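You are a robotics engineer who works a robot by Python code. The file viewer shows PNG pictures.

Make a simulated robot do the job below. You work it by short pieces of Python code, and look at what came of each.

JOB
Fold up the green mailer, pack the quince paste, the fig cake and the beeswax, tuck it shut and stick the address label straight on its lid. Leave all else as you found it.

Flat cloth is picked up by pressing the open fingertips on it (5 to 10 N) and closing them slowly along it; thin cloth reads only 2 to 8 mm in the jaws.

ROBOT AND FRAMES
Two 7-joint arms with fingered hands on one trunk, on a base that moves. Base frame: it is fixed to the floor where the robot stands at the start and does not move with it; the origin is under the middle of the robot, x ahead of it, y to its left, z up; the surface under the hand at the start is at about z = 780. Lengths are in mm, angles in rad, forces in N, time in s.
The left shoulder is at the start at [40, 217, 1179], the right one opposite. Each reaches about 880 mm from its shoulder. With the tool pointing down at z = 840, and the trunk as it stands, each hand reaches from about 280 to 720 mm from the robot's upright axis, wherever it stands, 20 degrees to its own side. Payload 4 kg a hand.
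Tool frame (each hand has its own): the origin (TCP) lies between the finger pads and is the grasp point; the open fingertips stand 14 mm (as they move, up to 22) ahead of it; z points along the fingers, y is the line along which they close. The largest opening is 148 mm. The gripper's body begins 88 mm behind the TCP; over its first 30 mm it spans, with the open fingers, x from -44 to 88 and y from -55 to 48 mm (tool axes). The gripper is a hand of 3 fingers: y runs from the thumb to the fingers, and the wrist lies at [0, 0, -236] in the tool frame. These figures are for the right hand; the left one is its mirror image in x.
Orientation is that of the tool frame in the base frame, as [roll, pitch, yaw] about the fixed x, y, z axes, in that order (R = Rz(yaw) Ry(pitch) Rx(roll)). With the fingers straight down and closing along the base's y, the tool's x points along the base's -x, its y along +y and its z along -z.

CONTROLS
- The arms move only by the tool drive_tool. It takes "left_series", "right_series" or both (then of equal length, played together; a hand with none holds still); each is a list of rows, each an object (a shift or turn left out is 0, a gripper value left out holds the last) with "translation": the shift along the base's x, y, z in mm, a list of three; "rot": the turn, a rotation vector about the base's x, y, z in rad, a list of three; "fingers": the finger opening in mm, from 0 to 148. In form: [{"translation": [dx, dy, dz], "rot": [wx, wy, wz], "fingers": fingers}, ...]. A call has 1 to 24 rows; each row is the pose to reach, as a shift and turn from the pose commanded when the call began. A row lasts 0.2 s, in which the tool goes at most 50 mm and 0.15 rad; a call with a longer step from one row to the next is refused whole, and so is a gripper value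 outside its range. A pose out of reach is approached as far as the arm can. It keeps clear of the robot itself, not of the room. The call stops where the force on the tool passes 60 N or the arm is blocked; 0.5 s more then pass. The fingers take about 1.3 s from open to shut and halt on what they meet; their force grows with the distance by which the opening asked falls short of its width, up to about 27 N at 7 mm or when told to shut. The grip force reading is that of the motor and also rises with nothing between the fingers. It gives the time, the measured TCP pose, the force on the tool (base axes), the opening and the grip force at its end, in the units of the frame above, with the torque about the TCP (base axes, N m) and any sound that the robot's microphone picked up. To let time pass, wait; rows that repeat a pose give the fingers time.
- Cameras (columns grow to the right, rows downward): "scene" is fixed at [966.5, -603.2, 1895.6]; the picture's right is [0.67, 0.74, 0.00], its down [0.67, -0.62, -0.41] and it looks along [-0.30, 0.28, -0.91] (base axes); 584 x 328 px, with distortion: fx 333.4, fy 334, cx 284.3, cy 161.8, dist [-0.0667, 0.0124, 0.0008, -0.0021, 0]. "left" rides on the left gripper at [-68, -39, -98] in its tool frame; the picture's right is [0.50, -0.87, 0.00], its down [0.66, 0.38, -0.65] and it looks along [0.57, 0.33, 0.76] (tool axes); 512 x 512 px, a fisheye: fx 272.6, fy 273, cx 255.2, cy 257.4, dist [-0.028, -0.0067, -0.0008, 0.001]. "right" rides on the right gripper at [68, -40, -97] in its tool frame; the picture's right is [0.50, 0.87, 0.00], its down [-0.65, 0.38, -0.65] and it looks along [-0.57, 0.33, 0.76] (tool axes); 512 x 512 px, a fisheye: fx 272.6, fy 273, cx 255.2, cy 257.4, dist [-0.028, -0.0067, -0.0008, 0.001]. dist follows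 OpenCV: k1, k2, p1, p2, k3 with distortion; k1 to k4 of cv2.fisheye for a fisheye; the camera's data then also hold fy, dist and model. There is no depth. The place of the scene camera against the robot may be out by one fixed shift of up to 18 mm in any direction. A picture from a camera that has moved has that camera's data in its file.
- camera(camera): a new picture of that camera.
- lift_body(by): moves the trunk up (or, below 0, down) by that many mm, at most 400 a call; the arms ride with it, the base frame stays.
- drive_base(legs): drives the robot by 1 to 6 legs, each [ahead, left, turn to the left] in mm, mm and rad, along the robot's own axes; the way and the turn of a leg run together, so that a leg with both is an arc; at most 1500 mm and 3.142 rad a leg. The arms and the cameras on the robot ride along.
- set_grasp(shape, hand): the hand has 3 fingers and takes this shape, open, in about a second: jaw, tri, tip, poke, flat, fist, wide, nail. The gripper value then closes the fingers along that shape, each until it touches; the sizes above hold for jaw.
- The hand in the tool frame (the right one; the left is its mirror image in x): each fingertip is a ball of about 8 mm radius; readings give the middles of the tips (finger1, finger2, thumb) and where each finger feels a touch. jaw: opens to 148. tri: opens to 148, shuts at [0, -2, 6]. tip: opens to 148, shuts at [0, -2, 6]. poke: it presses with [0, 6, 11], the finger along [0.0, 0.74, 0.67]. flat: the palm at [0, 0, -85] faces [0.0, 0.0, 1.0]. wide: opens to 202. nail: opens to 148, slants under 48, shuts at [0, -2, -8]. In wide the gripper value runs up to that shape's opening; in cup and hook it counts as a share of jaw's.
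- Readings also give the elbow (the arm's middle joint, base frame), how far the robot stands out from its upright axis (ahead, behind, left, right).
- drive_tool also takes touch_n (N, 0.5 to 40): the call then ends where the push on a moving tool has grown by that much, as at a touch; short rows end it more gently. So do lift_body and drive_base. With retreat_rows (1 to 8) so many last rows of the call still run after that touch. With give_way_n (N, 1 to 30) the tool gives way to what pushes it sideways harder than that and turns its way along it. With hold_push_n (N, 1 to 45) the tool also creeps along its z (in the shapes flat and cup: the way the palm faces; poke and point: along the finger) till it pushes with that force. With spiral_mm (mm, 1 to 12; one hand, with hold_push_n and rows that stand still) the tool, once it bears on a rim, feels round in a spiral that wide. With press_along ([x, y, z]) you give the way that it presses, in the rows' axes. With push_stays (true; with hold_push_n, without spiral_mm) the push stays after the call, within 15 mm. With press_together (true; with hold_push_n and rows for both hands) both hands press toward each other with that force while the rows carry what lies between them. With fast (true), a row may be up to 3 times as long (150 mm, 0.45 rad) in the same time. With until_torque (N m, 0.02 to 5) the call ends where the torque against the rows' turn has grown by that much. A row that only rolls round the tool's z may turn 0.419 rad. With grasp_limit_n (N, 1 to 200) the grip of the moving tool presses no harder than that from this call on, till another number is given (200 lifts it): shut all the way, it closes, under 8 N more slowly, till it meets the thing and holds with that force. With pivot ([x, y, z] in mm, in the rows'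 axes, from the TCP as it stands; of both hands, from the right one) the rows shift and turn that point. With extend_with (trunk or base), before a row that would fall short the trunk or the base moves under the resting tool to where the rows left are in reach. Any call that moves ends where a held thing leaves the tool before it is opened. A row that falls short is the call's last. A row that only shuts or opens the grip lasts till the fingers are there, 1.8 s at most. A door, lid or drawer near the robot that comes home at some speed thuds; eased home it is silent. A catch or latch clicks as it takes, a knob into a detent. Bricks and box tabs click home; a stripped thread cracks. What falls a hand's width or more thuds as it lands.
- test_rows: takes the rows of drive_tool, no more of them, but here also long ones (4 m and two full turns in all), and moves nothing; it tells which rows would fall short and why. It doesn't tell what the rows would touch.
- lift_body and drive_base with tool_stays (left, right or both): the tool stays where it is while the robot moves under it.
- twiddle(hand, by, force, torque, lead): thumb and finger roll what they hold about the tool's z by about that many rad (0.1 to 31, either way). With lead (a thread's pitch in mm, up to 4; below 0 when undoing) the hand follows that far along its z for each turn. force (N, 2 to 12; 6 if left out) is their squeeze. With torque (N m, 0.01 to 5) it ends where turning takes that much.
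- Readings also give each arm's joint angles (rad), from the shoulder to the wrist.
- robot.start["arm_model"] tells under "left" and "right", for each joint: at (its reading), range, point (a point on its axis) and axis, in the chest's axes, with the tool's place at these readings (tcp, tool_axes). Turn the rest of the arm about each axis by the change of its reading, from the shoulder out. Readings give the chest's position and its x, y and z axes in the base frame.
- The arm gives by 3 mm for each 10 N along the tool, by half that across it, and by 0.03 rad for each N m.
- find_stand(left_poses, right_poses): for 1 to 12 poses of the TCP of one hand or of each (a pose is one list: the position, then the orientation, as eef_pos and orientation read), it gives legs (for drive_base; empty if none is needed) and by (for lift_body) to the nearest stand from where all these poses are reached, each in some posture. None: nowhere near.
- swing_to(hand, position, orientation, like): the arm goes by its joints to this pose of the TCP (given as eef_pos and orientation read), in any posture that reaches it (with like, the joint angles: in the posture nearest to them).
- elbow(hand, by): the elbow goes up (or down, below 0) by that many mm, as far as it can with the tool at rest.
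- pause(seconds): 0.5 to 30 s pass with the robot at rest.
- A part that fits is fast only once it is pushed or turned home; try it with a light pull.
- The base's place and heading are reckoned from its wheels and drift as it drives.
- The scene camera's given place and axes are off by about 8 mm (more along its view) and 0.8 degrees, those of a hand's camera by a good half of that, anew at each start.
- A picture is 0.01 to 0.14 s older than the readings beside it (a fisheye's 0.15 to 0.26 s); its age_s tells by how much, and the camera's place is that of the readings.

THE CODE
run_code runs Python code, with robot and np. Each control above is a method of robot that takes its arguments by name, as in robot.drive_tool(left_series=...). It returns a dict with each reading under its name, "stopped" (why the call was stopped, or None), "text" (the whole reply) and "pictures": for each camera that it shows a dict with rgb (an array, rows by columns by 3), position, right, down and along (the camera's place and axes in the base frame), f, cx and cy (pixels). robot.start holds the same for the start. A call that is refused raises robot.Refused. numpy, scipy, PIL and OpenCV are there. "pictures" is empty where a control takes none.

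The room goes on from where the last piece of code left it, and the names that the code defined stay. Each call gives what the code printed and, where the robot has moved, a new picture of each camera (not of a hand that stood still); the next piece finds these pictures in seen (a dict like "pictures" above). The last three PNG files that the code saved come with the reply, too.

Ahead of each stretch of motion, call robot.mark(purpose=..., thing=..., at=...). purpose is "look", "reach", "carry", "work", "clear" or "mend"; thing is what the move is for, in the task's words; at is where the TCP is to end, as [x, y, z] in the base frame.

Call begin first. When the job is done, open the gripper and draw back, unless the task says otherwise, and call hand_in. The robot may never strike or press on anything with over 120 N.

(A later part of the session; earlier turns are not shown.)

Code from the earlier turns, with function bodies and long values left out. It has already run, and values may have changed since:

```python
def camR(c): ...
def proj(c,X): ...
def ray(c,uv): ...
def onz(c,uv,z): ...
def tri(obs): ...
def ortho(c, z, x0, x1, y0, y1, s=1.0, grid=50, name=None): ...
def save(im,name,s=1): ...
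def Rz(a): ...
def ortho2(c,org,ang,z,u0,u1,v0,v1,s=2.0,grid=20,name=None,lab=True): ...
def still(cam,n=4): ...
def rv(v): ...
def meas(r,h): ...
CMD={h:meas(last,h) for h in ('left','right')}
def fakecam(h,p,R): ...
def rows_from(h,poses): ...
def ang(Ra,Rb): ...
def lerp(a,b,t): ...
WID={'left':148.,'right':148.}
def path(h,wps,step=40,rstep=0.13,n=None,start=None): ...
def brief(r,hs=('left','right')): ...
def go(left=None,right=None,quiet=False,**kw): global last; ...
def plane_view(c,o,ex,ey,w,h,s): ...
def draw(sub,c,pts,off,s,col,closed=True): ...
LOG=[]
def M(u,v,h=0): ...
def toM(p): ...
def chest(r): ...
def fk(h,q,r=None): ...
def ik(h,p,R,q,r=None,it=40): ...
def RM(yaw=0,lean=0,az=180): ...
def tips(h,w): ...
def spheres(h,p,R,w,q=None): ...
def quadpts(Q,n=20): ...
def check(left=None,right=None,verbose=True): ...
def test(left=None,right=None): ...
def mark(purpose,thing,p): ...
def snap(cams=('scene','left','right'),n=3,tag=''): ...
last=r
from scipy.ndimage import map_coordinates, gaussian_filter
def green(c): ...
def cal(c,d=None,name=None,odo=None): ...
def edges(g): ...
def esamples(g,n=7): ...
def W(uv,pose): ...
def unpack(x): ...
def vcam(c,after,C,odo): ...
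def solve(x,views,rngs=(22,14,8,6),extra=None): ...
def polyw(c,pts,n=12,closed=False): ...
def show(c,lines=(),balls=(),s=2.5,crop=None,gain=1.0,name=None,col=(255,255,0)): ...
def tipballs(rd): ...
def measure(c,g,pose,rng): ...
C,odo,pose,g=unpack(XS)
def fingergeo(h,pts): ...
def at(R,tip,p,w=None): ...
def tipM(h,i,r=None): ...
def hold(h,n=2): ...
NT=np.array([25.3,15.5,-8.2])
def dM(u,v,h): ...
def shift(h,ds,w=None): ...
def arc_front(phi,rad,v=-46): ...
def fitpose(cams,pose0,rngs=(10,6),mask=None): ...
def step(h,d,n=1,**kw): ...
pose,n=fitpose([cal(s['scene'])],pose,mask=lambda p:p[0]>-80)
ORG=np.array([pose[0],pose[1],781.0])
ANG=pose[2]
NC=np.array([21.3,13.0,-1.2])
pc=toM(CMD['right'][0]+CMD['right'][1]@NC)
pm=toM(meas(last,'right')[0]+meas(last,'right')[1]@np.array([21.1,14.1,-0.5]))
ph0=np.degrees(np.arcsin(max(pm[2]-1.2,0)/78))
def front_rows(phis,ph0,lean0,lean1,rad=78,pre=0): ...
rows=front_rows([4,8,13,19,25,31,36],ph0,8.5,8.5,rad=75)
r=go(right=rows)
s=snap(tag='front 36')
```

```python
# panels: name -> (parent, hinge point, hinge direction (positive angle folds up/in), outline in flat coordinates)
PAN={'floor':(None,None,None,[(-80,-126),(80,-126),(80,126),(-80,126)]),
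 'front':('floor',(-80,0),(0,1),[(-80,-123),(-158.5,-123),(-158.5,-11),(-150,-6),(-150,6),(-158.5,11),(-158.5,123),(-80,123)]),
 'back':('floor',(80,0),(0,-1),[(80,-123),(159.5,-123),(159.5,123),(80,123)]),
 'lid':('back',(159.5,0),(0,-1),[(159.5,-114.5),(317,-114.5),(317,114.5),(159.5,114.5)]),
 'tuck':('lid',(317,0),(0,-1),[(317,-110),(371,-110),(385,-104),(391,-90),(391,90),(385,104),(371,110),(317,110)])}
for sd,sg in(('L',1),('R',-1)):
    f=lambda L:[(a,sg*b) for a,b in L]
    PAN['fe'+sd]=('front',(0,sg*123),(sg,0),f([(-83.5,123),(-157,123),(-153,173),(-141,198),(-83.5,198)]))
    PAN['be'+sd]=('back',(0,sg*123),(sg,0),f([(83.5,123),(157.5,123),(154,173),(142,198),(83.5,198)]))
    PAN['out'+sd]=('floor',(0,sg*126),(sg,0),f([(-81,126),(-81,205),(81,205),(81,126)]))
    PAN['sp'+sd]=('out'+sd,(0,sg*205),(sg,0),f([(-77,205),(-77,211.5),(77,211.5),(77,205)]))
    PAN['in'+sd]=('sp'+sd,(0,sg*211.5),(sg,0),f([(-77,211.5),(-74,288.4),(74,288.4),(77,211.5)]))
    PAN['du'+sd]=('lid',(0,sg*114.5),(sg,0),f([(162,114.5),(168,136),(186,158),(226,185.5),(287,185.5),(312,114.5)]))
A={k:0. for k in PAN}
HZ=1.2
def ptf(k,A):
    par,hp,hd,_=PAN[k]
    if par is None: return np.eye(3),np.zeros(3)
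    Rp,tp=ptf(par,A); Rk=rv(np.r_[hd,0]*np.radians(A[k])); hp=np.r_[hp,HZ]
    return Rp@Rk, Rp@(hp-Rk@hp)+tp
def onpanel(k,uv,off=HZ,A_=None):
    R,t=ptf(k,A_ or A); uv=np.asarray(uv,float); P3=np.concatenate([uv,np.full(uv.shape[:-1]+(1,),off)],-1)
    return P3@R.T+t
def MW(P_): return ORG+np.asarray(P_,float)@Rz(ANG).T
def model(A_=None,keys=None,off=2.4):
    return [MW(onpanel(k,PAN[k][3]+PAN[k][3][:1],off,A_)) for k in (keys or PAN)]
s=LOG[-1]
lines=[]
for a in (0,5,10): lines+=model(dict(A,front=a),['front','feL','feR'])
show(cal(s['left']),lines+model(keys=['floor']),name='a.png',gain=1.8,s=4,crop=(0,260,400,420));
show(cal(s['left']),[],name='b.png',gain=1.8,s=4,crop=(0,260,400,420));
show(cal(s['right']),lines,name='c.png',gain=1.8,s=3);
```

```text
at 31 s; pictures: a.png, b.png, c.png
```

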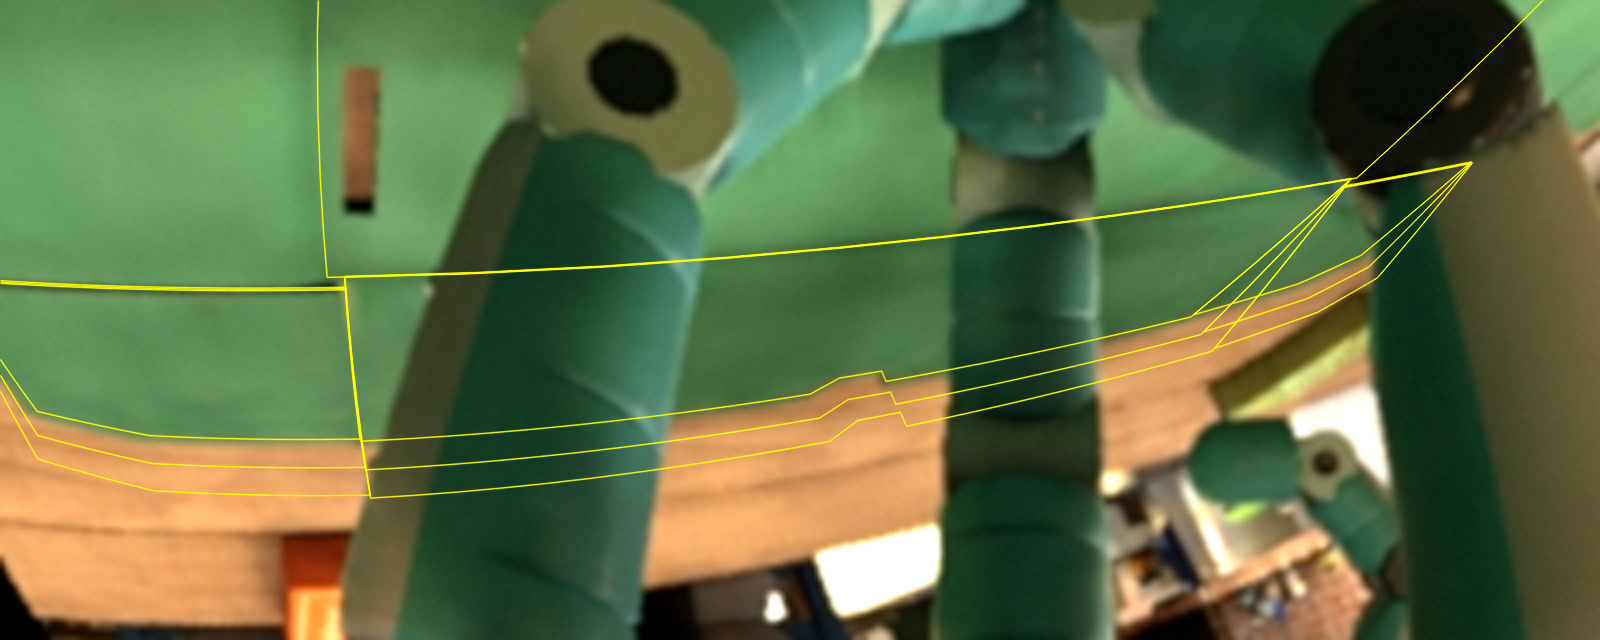

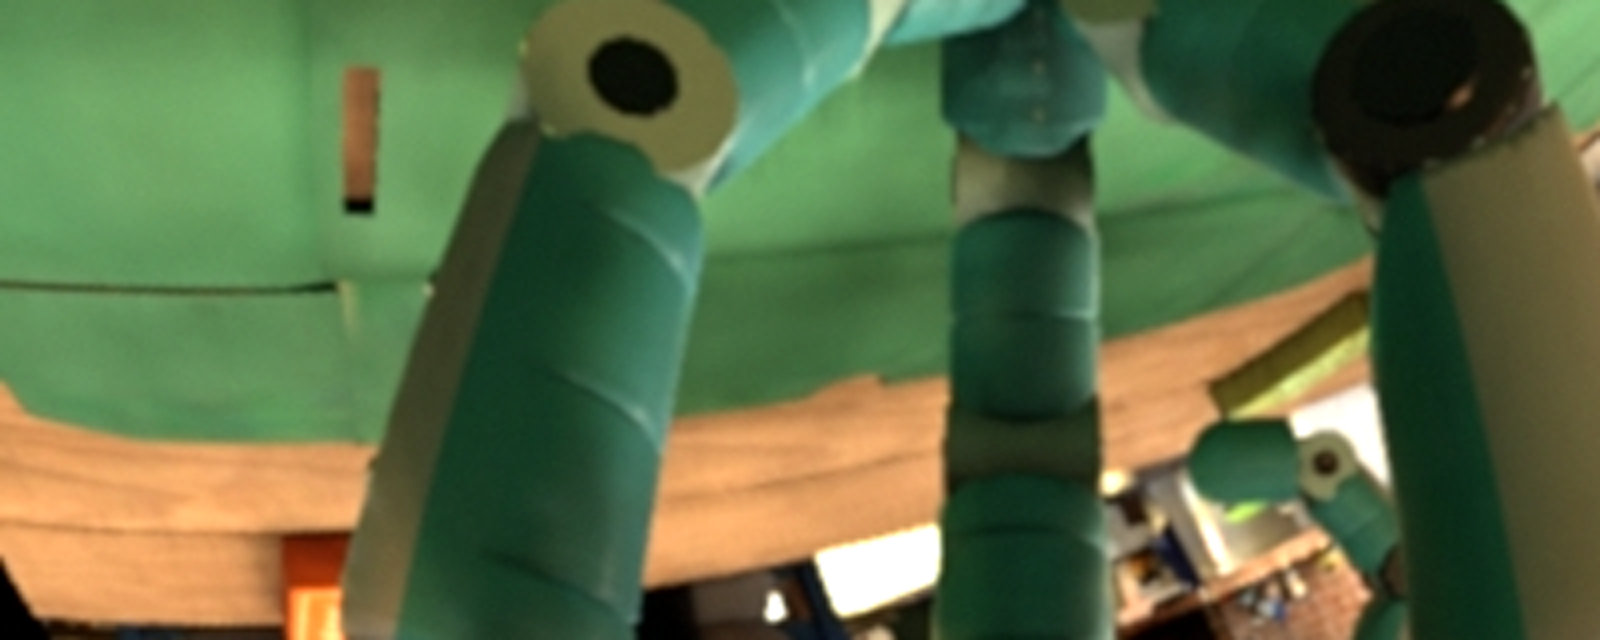

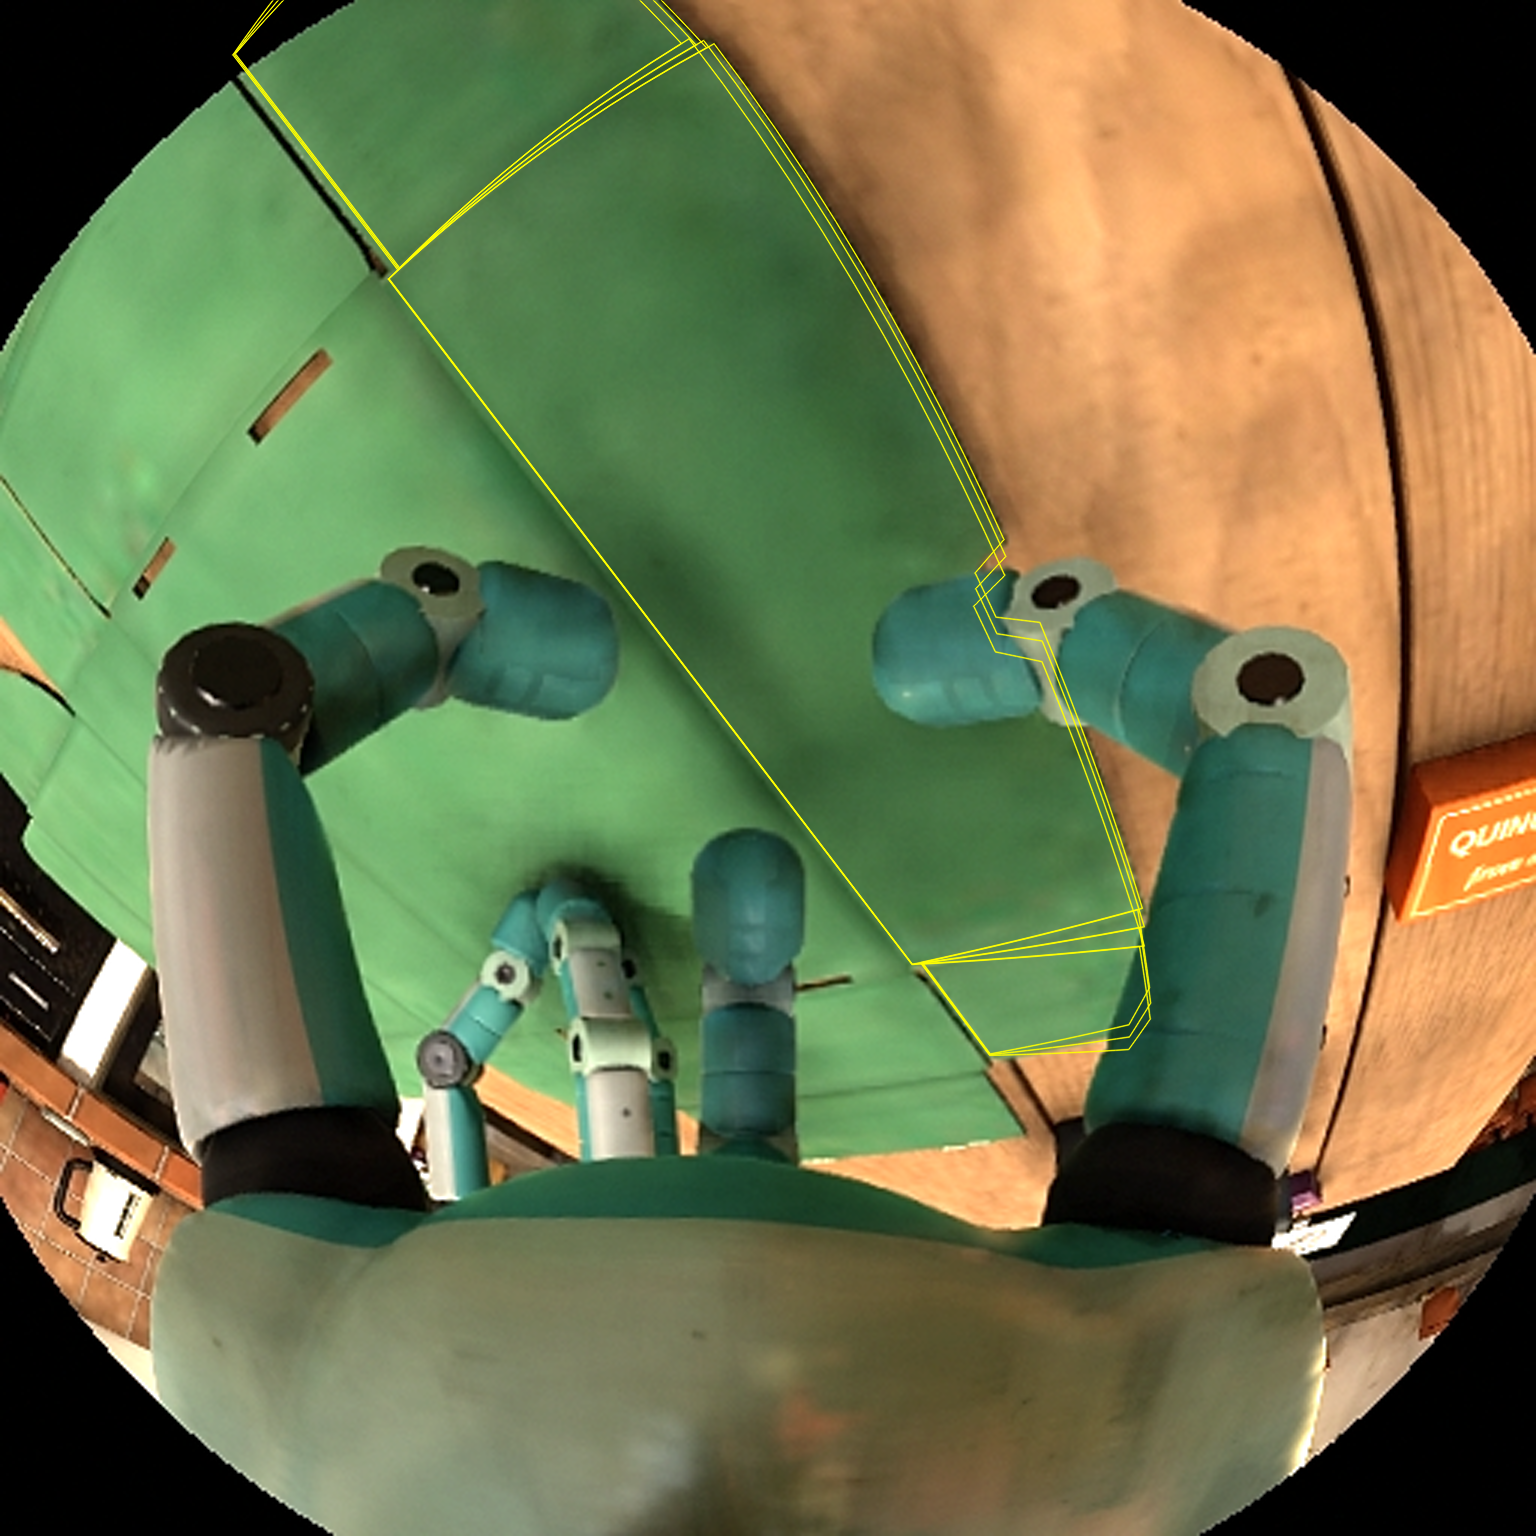

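```python
print(tipM('left',0))
Rr=RM(30,7.5,180)
rows=path('right',[at(Rr,NT,M(-168,30,26),44),at(Rr,NT,M(-173,42,10),44)],step=28)
check(None,rows)
test(None,rows+[at(RM(30,l,180),NC,M(-80-78*np.cos(np.radians(p)),42,1+78*np.sin(np.radians(p))),44) for l,p in((20,5),(35,12),(35,30),(30,60))])
```

```text
[ 7.28 53.96  9.03]
4 rows {'right -ikerr': (np.float64(-0.0), 0), 'right board': (71, 0, 33), 'right disp': (188, 3, 21), 'hands': (76, 0, (13, 11))}
  right [ 1.27  0.31 -1.67  1.75 -2.54  1.71  2.  ] elbow [-234. -227.  286.]
every row is in reach
right fingertips at the last pose, as now bent (base frame): [[616.0, -120.0, 851.0], [660.0, -109.0, 873.0], [643.0, -158.0, 873.0]]
at 31 s; pictures: scene
```

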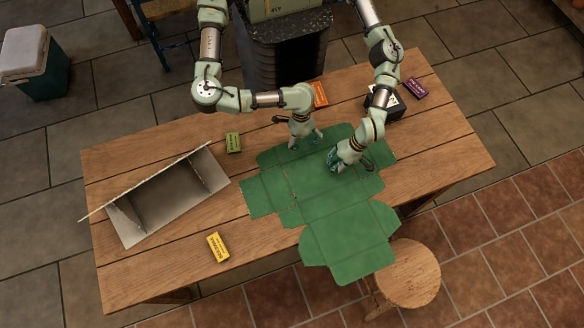

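```python
def sync(h): CMD[h]=meas(last,h)
def FM(h,r=None):
    r=r or last; return Rz(-ANG)@np.array(r.get(h+'_mean force',r[h+'_wrist_force']))
def rep(h,i=0):
    p,R=meas(last,h); t=last.get(h+'_touch')
    print(last['stopped'],'tip',tipM(h,i),last[h+'_fingertips'][i],'F',FM(h),'touch',t,[toM(p+R@np.array(x)) for x in (t or []) if x is not None], [l for l in last['text'].split('\n') if 'sound' in l or 'click' in l or 'thud' in l])
sync('right')
rows=path('right',[at(Rr,NT,M(-168,30,26),44),at(Rr,NT,M(-172,42,9),44)],step=28)
mark('mend','get under the front wall',at(Rr,NT,M(-163,42,7))[0])
go(right=rows,quiet=True); rep('right')
go(right=shift('right',[(0,0,-1.5),(1,0,-1.5),(3,0,-1.5),(6,0,-1.5),(9,0,-1.5),(12,0,-1.5),(14,0,-1.5),(14,0,-1.5),(14,0,-1.5)]),hold_push_n=4,press_along=[0,0,-1],push_stays=True,quiet=True); rep('right')
print(tipM('left',0),FM('left'))
```

```text
None tip [-172.88   40.08    7.8 ] [26.3, 15.0, -6.9] F [ 0.57 -0.11  0.2 ] touch None [] []
None tip [-162.44   40.62    7.74] [27.7, 15.9, -8.3] F [-4.59 -0.01  6.46] touch [[24.5, 15.2, -1.4], None, None] [array([-158.5 ,   41.62,    1.27])] []
[ 7.15 54.02  9.03] [ 2.06  1.14 19.58]
at 34 s; pictures: scene, right
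```

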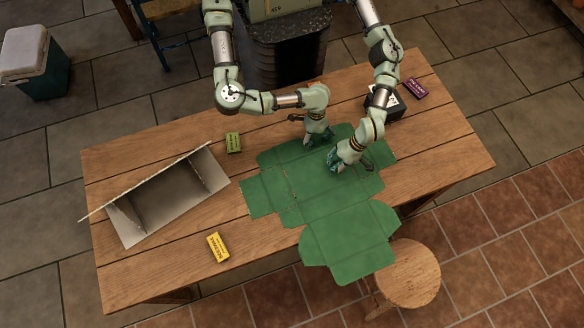

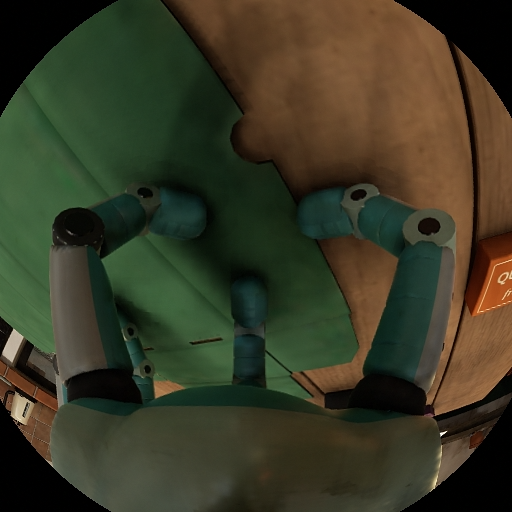

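```python
def piv(h,tip,moves,axis):
    """moves: (shift in mailer axes, turn in deg about axis) of a tool point, from the commanded pose"""
    p,R=CMD[h]; c0=p+R@tip
    return [at(rv(dM(*axis)*np.radians(a))@R,tip,c0+dM(*d),WID[h]) for d,a in moves]
NC=np.array([23.,14.3,-1.2])
rows=piv('right',NC,[((2,0,0),0),((3,0,0),0),((3,0,0),0),((3,0,2),0),((3,0,4),1),((3,0,6),3),((3,0,8),6),((3,0,10),9),((3,0,10),9),((3,0,10),9)],(0,-1,0))
mark('work','raise the front wall',rows[-1][0])
go(right=rows,hold_push_n=11,press_along=list(dM(1,0,0)),push_stays=True,quiet=True); rep('right')
print(tipM('left',0),FM('left'),last['right_width'])
s=snap(['left','right'],tag='front try3')
lines=[]
for a in (0,5,10): lines+=model(dict(A,front=a),['front','feL','feR'])
show(cal(s['left']),lines+model(keys=['floor']),name='a.png',gain=1.8,s=4,crop=(0,260,400,420));
```

```text
None tip [-149.73   40.3    15.31] [24.8, 13.6, -8.8] F [-2.98 -0.37  0.16] touch None [] []
[ 8.98 52.67  8.96] [ 1.72  1.83 20.43] 46.3
at 37 s; pictures: scene, right, a.png
```

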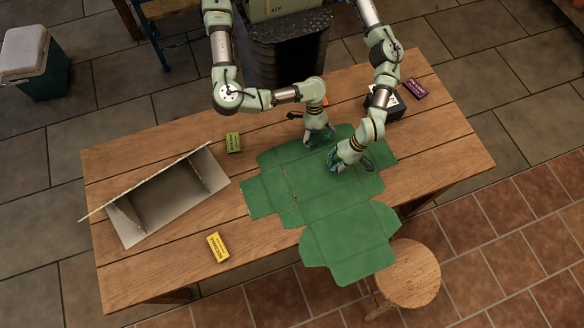

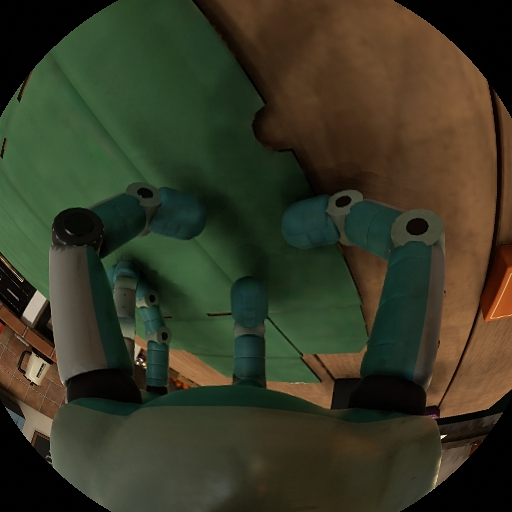

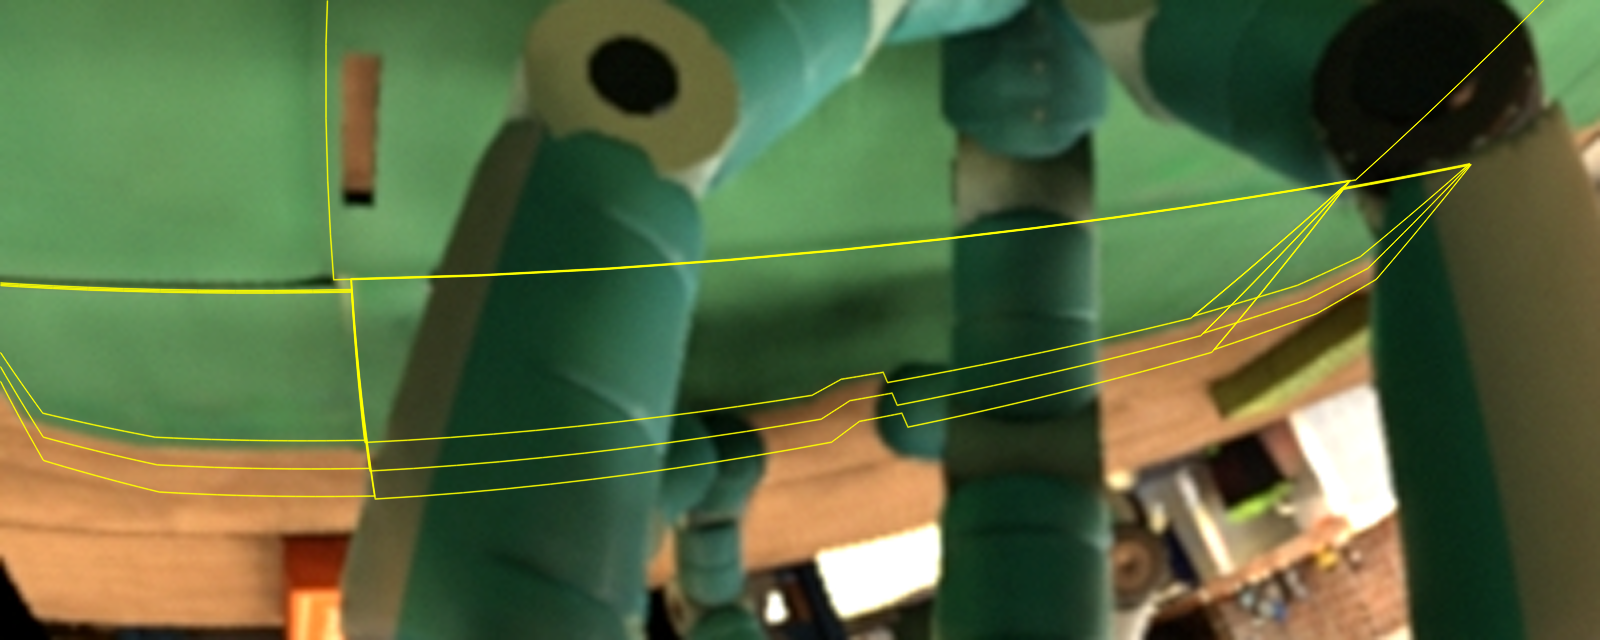

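```python
s=snap(tag='after try3')
pose,n=fitpose([cal(s['scene'])],pose,mask=lambda p:p[0]>-80); print(toM(np.r_[pose[:2],0]),np.degrees(pose[2]-ANG),n)
ORG=np.array([pose[0],pose[1],781.0]); ANG=pose[2]
def edge_pts(c,k,a,b,nrm,A_,n=12,rng=14):
    """sub-pixel points where green ends, along the edge a-b of panel k"""
    G=green(c); out=[]
    for t in np.linspace(0,1,n):
        p=np.array(a)*(1-t)+np.array(b)*t; ts=np.linspace(-rng,rng,141)
        uv=proj(c,MW(onpanel(k,p+ts[:,None]*np.array(nrm),2.4,A_)))
        if uv.min()<1 or uv.max()>510: continue
        v=map_coordinates(G,[uv[:,1],uv[:,0]],order=1)
        if v[:10].min()<0.15 or v[-10:].max()>-0.1: continue
        j=np.where(v<v[:10].mean()*0.3)[0][0]; out.append((p,uv[j]))
    return out
for nm,ss in (('flat',LOG[3]),('now',s)):
  if nm=='now':
    for cam in('left','right'):
        c=cal(ss[cam])
        for k,a,b in(('front',(-158.5,-118),(-158.5,118)),('feL',(-157,126),(-153,170)),('feR',(-157,-126),(-153,-170))):
            o=edge_pts(c,k,a,b,(-1,0),A,n=14 if k=='front' else 4)
            r_=[]
            for p,uv in o:
                X=toM(onz(c,uv,783.4)); r_.append((round(X[1]),round(X[0]-p[0],1)))
            print(cam,k,toM(c['position']).round(),[(int(a),float(b)) for a,b in r_])
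slots=[MW(np.array([[a*26,b*117.6,2.4],[a*59.3,b*117.6,2.4],[a*59.3,b*122.2,2.4],[a*26,b*122.2,2.4],[a*26,b*117.6,2.4]])) for a in(1,-1) for b in(1,-1)]
show(cal(s['right']),model(keys=['front','feL','feR'])+slots,name='a.png',gain=2,s=3);
show(cal(s['left']),model(keys=['front','feL','feR'])+slots,name='b.png',gain=2,s=3);
```

```text
[   2.91    0.47 -781.  ] -0.08128340980260226 [126]
left front [ 77. 126.  85.] [(-118, -5.5), (-100, -6.2), (-9, 0.6), (9, -1.4)]
left feL [ 77. 126.  85.] [(126, -5.8), (141, -5.8), (155, -7.0), (170, -7.2)]
left feR [ 77. 126.  85.] [(-126, -5.5), (-141, -5.1), (-155, -6.1)]
right front [-195.  -27.  107.] [(-45, -0.2), (-27, -0.8), (-9, 5.8), (9, 6.6), (27, -0.8), (82, -1.0), (100, -0.8), (118, -1.2)]
right feL [-195.  -27.  107.] [(126, -2.4)]
right feR [-195.  -27.  107.] []
at 37 s; pictures: a.png, b.png
```

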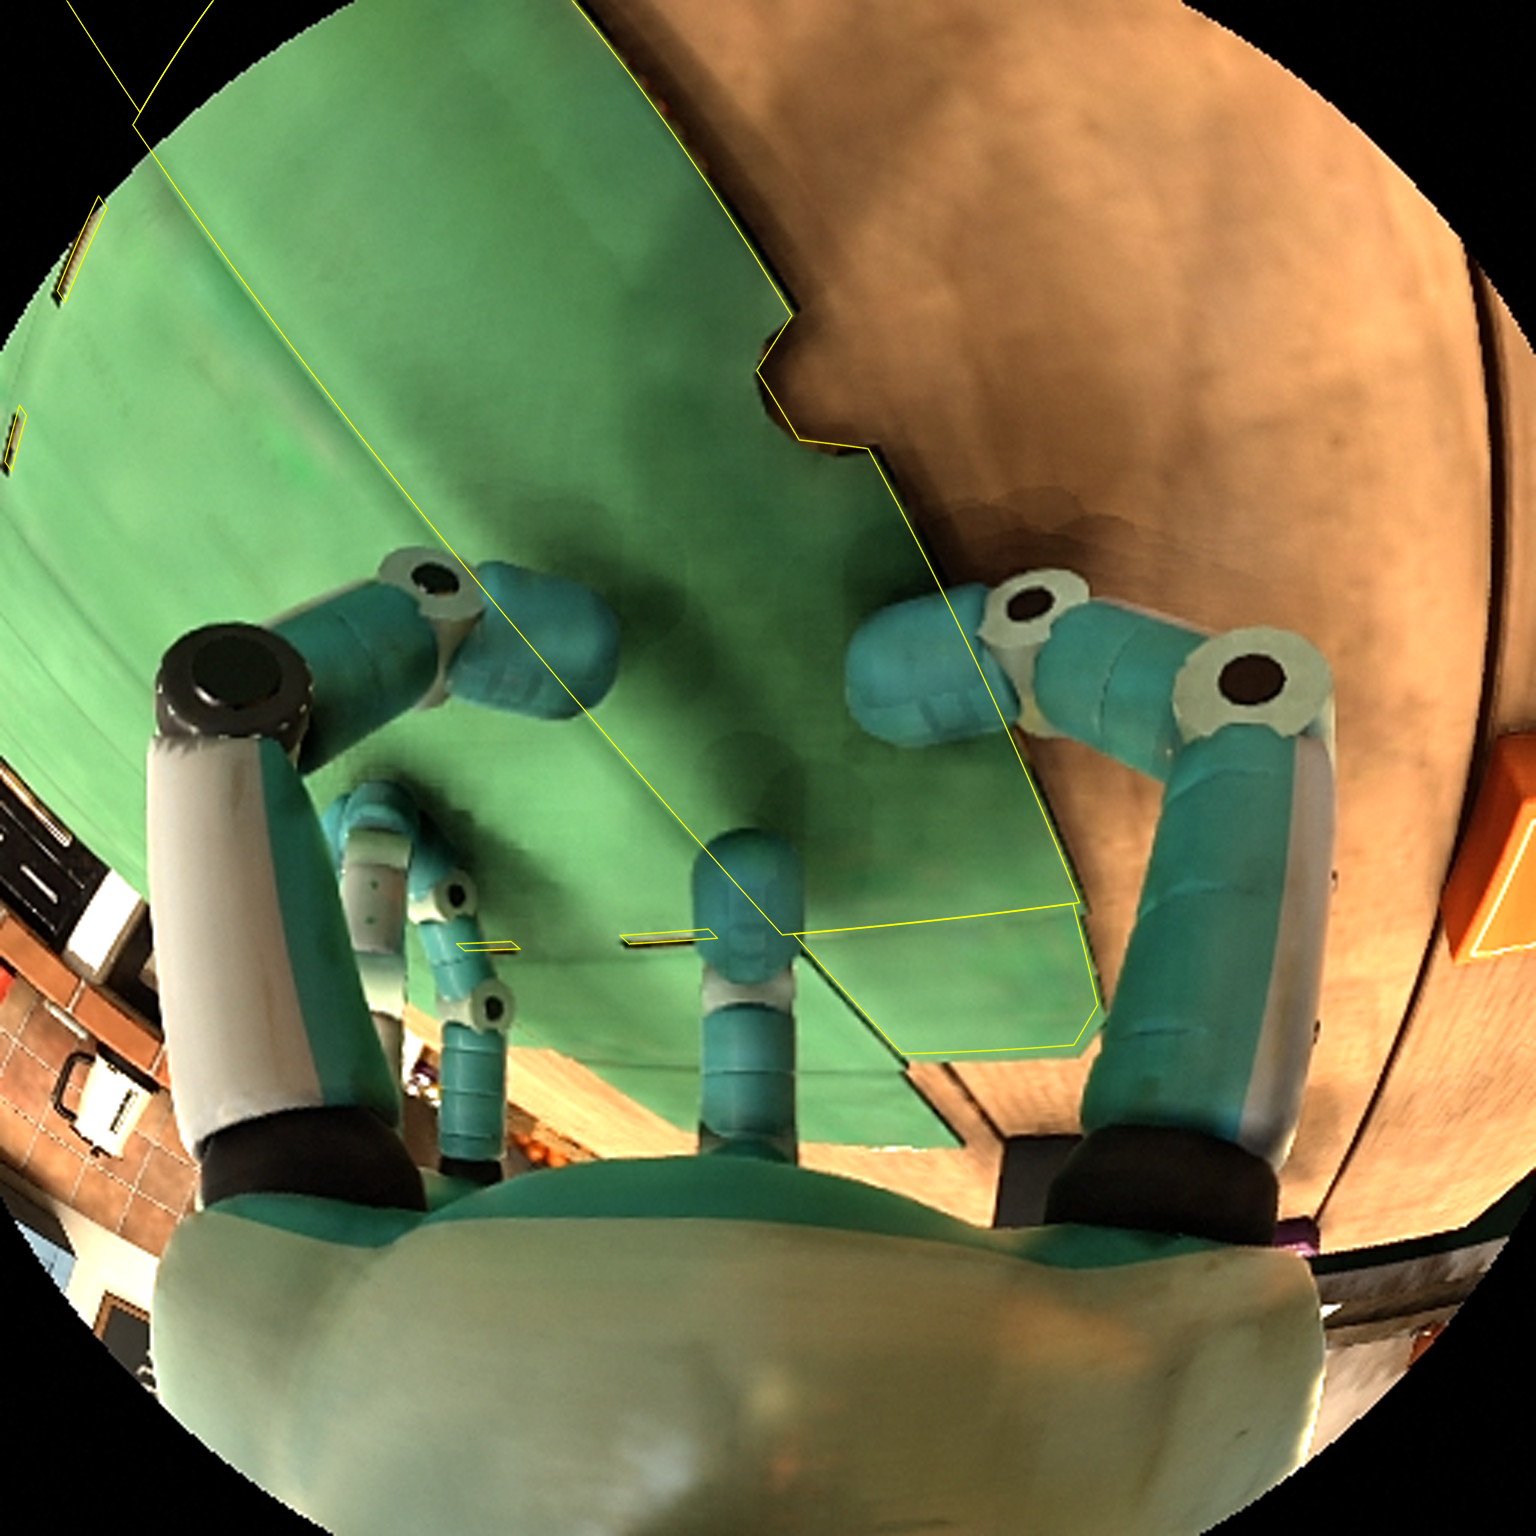

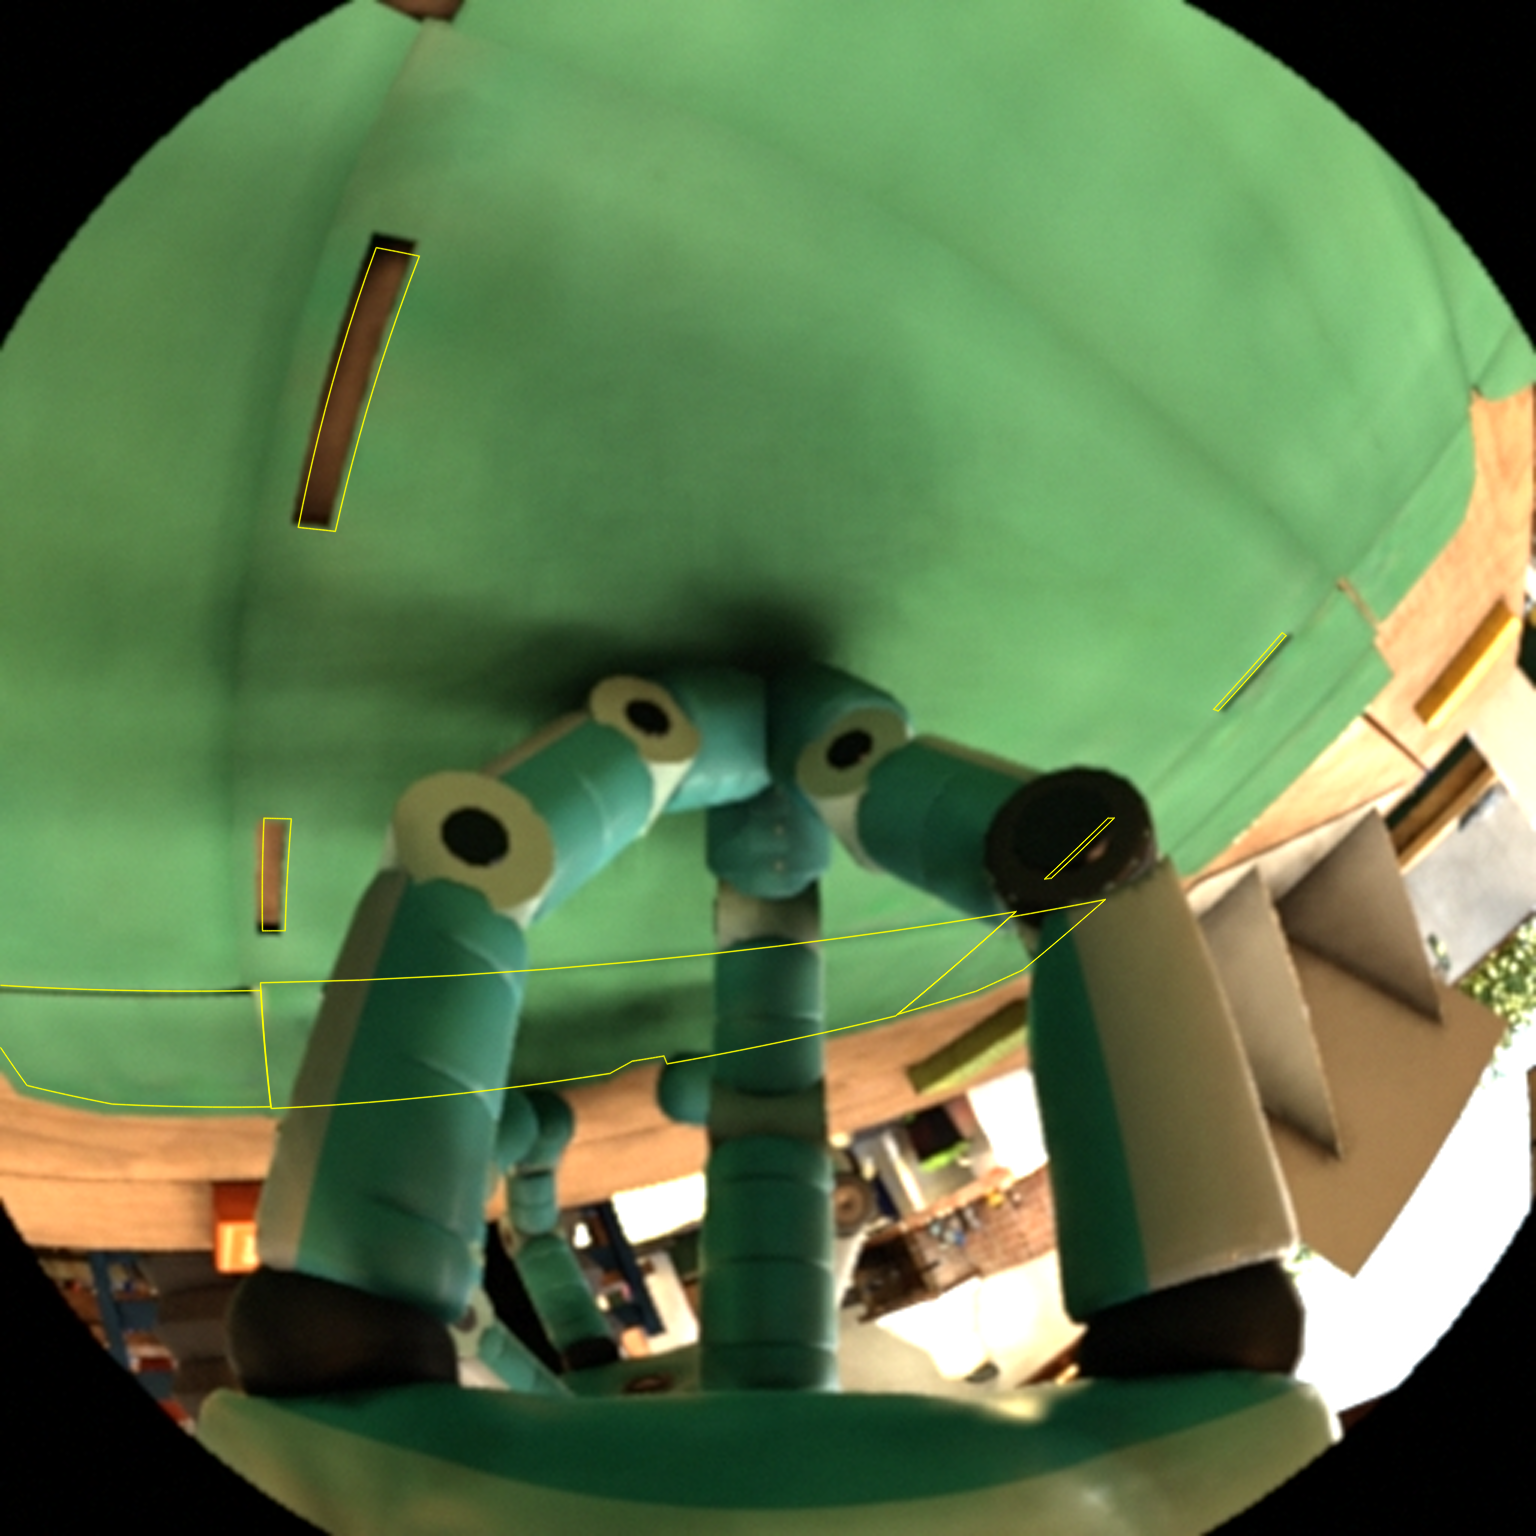

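```python
sync('right')
OT=np.array([71.1,40.8,5.4])
pre=path('right',[at(RM(30,8,180),OT,M(-175,42,26),148),at(RM(30,8,180),OT,M(-171,42,11),148)],step=25)
print([ (toM(q[0]).round(),round(q[2])) for q in pre])
roll=[at(RM(30,l,180),OT,M(-166,42,hh),148) for l,hh in((8,8),(16,9),(24,10),(32,11),(40,13),(48,16))]
check(None,pre+roll); test(None,pre+roll)
```

```text
[(array([-116.,   41.,   21.]), 69), (array([-110.,   41.,   28.]), 93), (array([-103.,   42.,   35.]), 118), (array([-96.,  42.,  41.]), 142), (array([-91.,  42.,  28.]), 148)]
11 rows {'right -ikerr': (np.float64(-68.8), 10), 'right board': (76, 0, 33), 'right disp': (151, 10, 7), 'hands': (20, 5, (13, 12))}
  right [ 1.79 -0.   -2.4   2.15 -2.84  1.63  2.98] elbow [-212. -127.  450.]
right hand would fall short: row 11 (row 11: joint 5, 7 at its end (1 is at the shoulder); short by 13.0 mm and 0.14 rad; another posture of the arm reaches the last pose; with extend_with the robot looks for a place from which the rows are in reach)
right fingertips at the last pose, as now bent (base frame): [[603.0, -115.0, 847.0], [640.0, -100.0, 878.0], [623.0, -149.0, 878.0]]
at 37 s; pictures: scene
```

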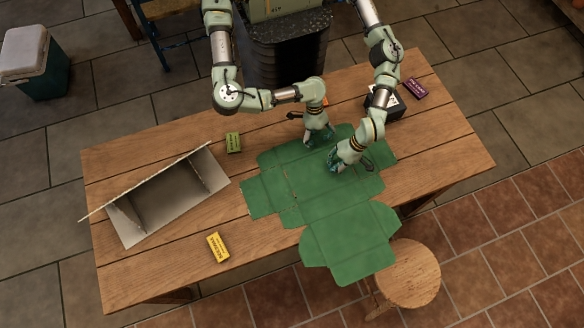

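```python
pre=path('right',[at(RM(30,5,180),OT,M(-176,42,26),148),at(RM(30,4,180),OT,M(-172,42,10.5),148)],step=25)
roll=[at(RM(30,l,180),OT,M(-166,42,hh),148) for l,hh in((4,8),(12,9),(20,10),(28,11),(36,13),(40,16))]
check(None,pre+roll); test(None,pre+roll)
mark('mend','get under the front wall',pre[-1][0])
go(right=pre,quiet=True); rep('right')
go(right=shift('right',[(0,0,-2),(1,0,-2),(2,0,-2),(3,0,-2),(4,0,-2)]),hold_push_n=6,press_along=[0,0,-1],push_stays=True,quiet=True); rep('right')
print(last['right_wrist_force'])
```

```text
11 rows {'right -ikerr': (np.float64(-4.0), 10), 'right board': (77, 0, 33), 'right disp': (152, 10, 7), 'hands': (15, 5, (13, 12))}
  right [ 1.78  0.07 -2.34  2.06 -2.84  1.43  2.97] elbow [-212. -153.  448.]
every row is in reach
right fingertips at the last pose, as now bent (base frame): [[609.0, -117.0, 843.0], [650.0, -104.0, 870.0], [633.0, -152.0, 870.0]]
None tip [-172.98   42.34   10.73] [71.2, 41.6, 6.0] F [0.32 0.01 0.2 ] touch None [] []
None tip [-172.49   41.22    6.03] [74.4, 41.5, 4.5] F [-1.61 -0.26  5.  ] touch [[75.3, 42.5, 11.2], None, None] [array([-173.36,   41.63,   -0.73])] []
[-1.6, 0.3, 5.0]
at 41 s; pictures: scene, right
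```

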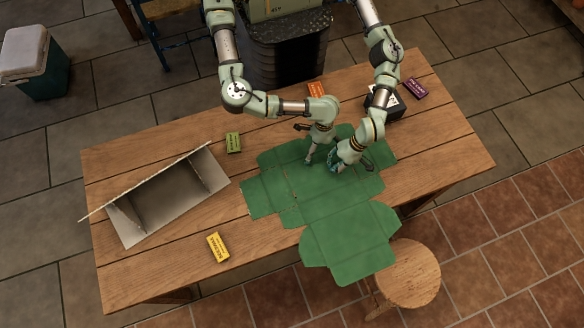

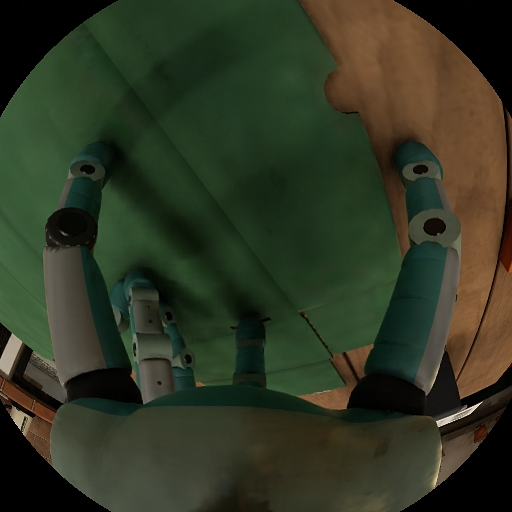

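```python
mark('work','get under the front wall',CMD['right'][0]+dM(16,0,0))
go(right=shift('right',[(2,0,2.5),(6,0,2.5),(9,0,2),(12,0,1),(14,0,0),(16,0,0),(16,0,0),(16,0,0)]),quiet=True); rep('right')
print(last['right_wrist_force'],tipM('left',0),FM('left'),last['right_width'],last['right_grip_force'])
```

```text
None tip [-161.13   41.15    7.05] [74.5, 43.2, 3.6] F [-5.83  0.34  5.1 ] touch [[71.5, 41.8, 8.6], None, None] [array([-157.58,   41.43,    2.23])] []
[-7.0, 2.3, 6.3] [ 5.89 52.28  8.86] [ 3.06  1.47 19.05] 148.0 0.1
at 43 s; pictures: scene, right
```

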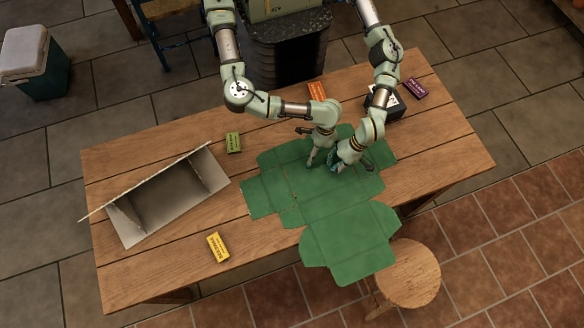

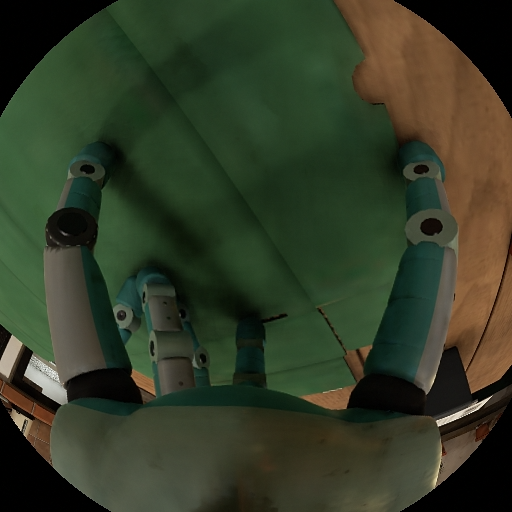

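```python
BC=np.array([74.5,43.2,3.6])
rows=piv('right',BC,[((2,0,0),0),((3,0,0.5),4),((3,0,1.5),8),((3,0,2.5),12),((3,0,3.5),16),((3,0,3.5),16),((3,0,3.5),16)],(0,-1,0))
mark('work','raise the front wall',rows[-1][0])
go(right=rows,quiet=True); rep('right')
print(last['right_wrist_force'],tipM('left',0),FM('left'))
s=snap(['left','right'],tag='roll 1')
lines=[]
for a in (0,5,10): lines+=model(dict(A,front=a),['front','feL','feR'])
show(cal(s['left']),lines+model(keys=['floor']),name='a.png',gain=1.8,s=4,crop=(0,260,400,420));
```

```text
None tip [-152.93   41.18    7.14] [69.6, 40.2, 6.8] F [-8.82  0.2   3.12] touch [[74.9, 41.7, 11.6], None, None] [array([-156.45,   39.8 ,    0.89])] []
[-7.5, 2.4, 3.7] [ 5.93 52.18  8.86] [ 3.2   1.63 19.57]
at 45 s; pictures: scene, right, a.png
```

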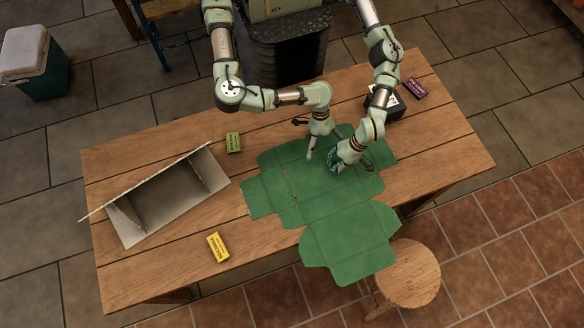

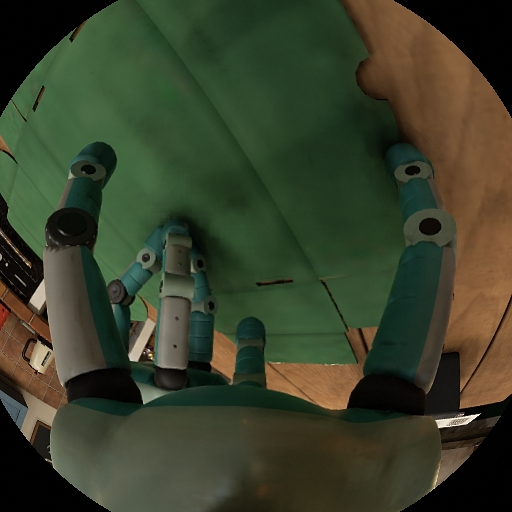

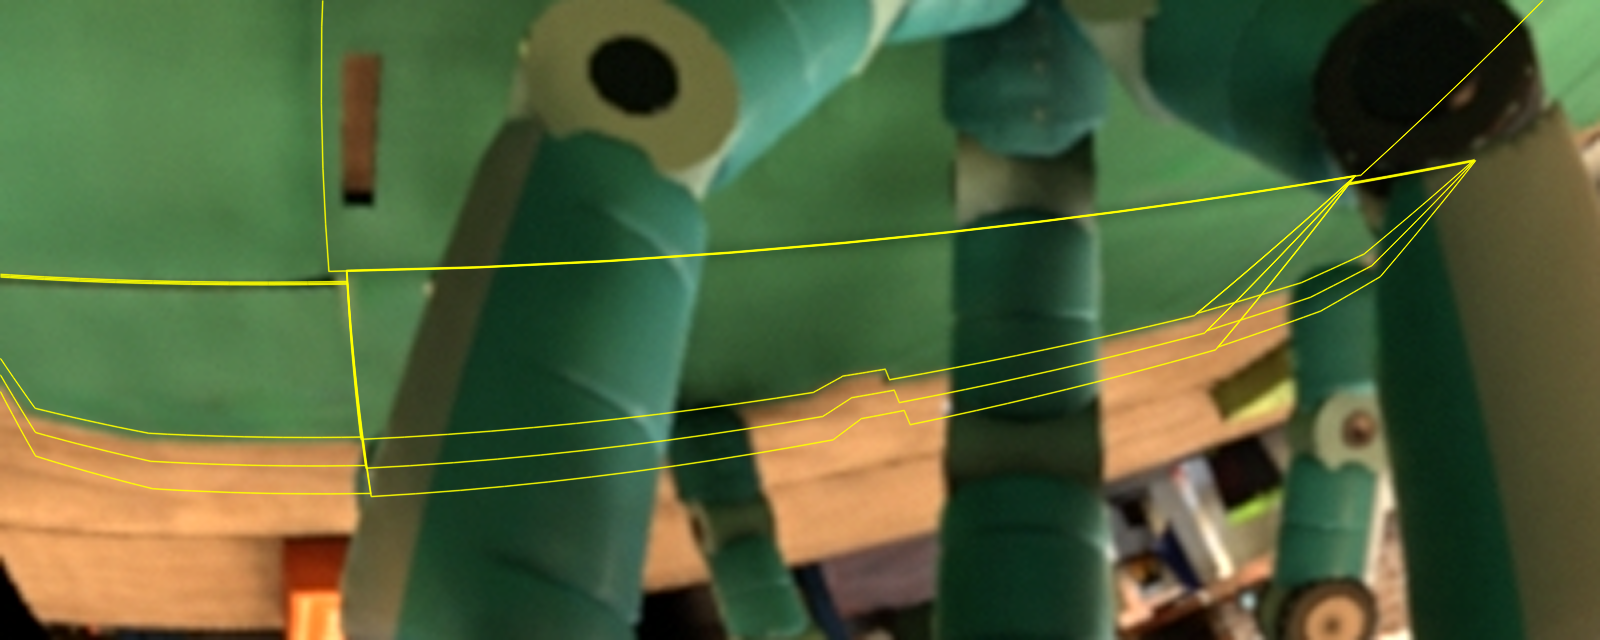

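```python
mark('work','raise the front wall',CMD['right'][0]+dM(0,0,10))
for k in range(6):
    go(right=shift('right',[(0.15,0,1.6)]*3),quiet=True); rep('right')
    if FM('right')[0]>-3: break
s=snap(['left','right'],tag='steps')
show(cal(s['left']),lines+model(keys=['floor']),name='a.png',gain=1.8,s=4,crop=(0,260,400,420));
```

```text
None tip [-152.75   41.04    7.88] [71.6, 41.3, 6.6] F [-7.79 -0.15  2.2 ] touch [[75.6, 43.0, 12.0], None, None] [array([-155.09,   40.51,    1.37])] []
None tip [-151.2    40.69    8.57] [70.4, 39.9, 6.3] F [-7.25 -0.45 -0.23] touch [[75.9, 42.9, 11.7], None, None] [array([-155.34,   40.51,    1.42])] []
None tip [-151.08   40.99    9.11] [70.4, 39.9, 6.3] F [-7.54  0.28 -0.05] touch [[76.9, 43.2, 12.5], None, None] [array([-155.91,   40.56,    0.86])] []
None tip [-151.43   39.59   12.91] [70.4, 39.9, 6.3] F [-7.03  0.54 -0.63] touch [[76.7, 43.7, 12.0], None, None] [array([-156.5 ,   39.69,    5.11])] []
None tip [-151.42   40.68   13.21] [70.4, 39.9, 6.3] F [-6.31  0.55 -0.73] touch [[77.3, 44.2, 12.3], None, None] [array([-157.12,   40.91,    4.87])] []
None tip [-150.69   40.48   14.78] [70.4, 39.9, 6.3] F [-7.01  0.84 -0.5 ] touch [[77.2, 44.1, 11.7], None, None] [array([-156.46,   40.69,    7.06])] []
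at 49 s; pictures: scene, right, a.png
```

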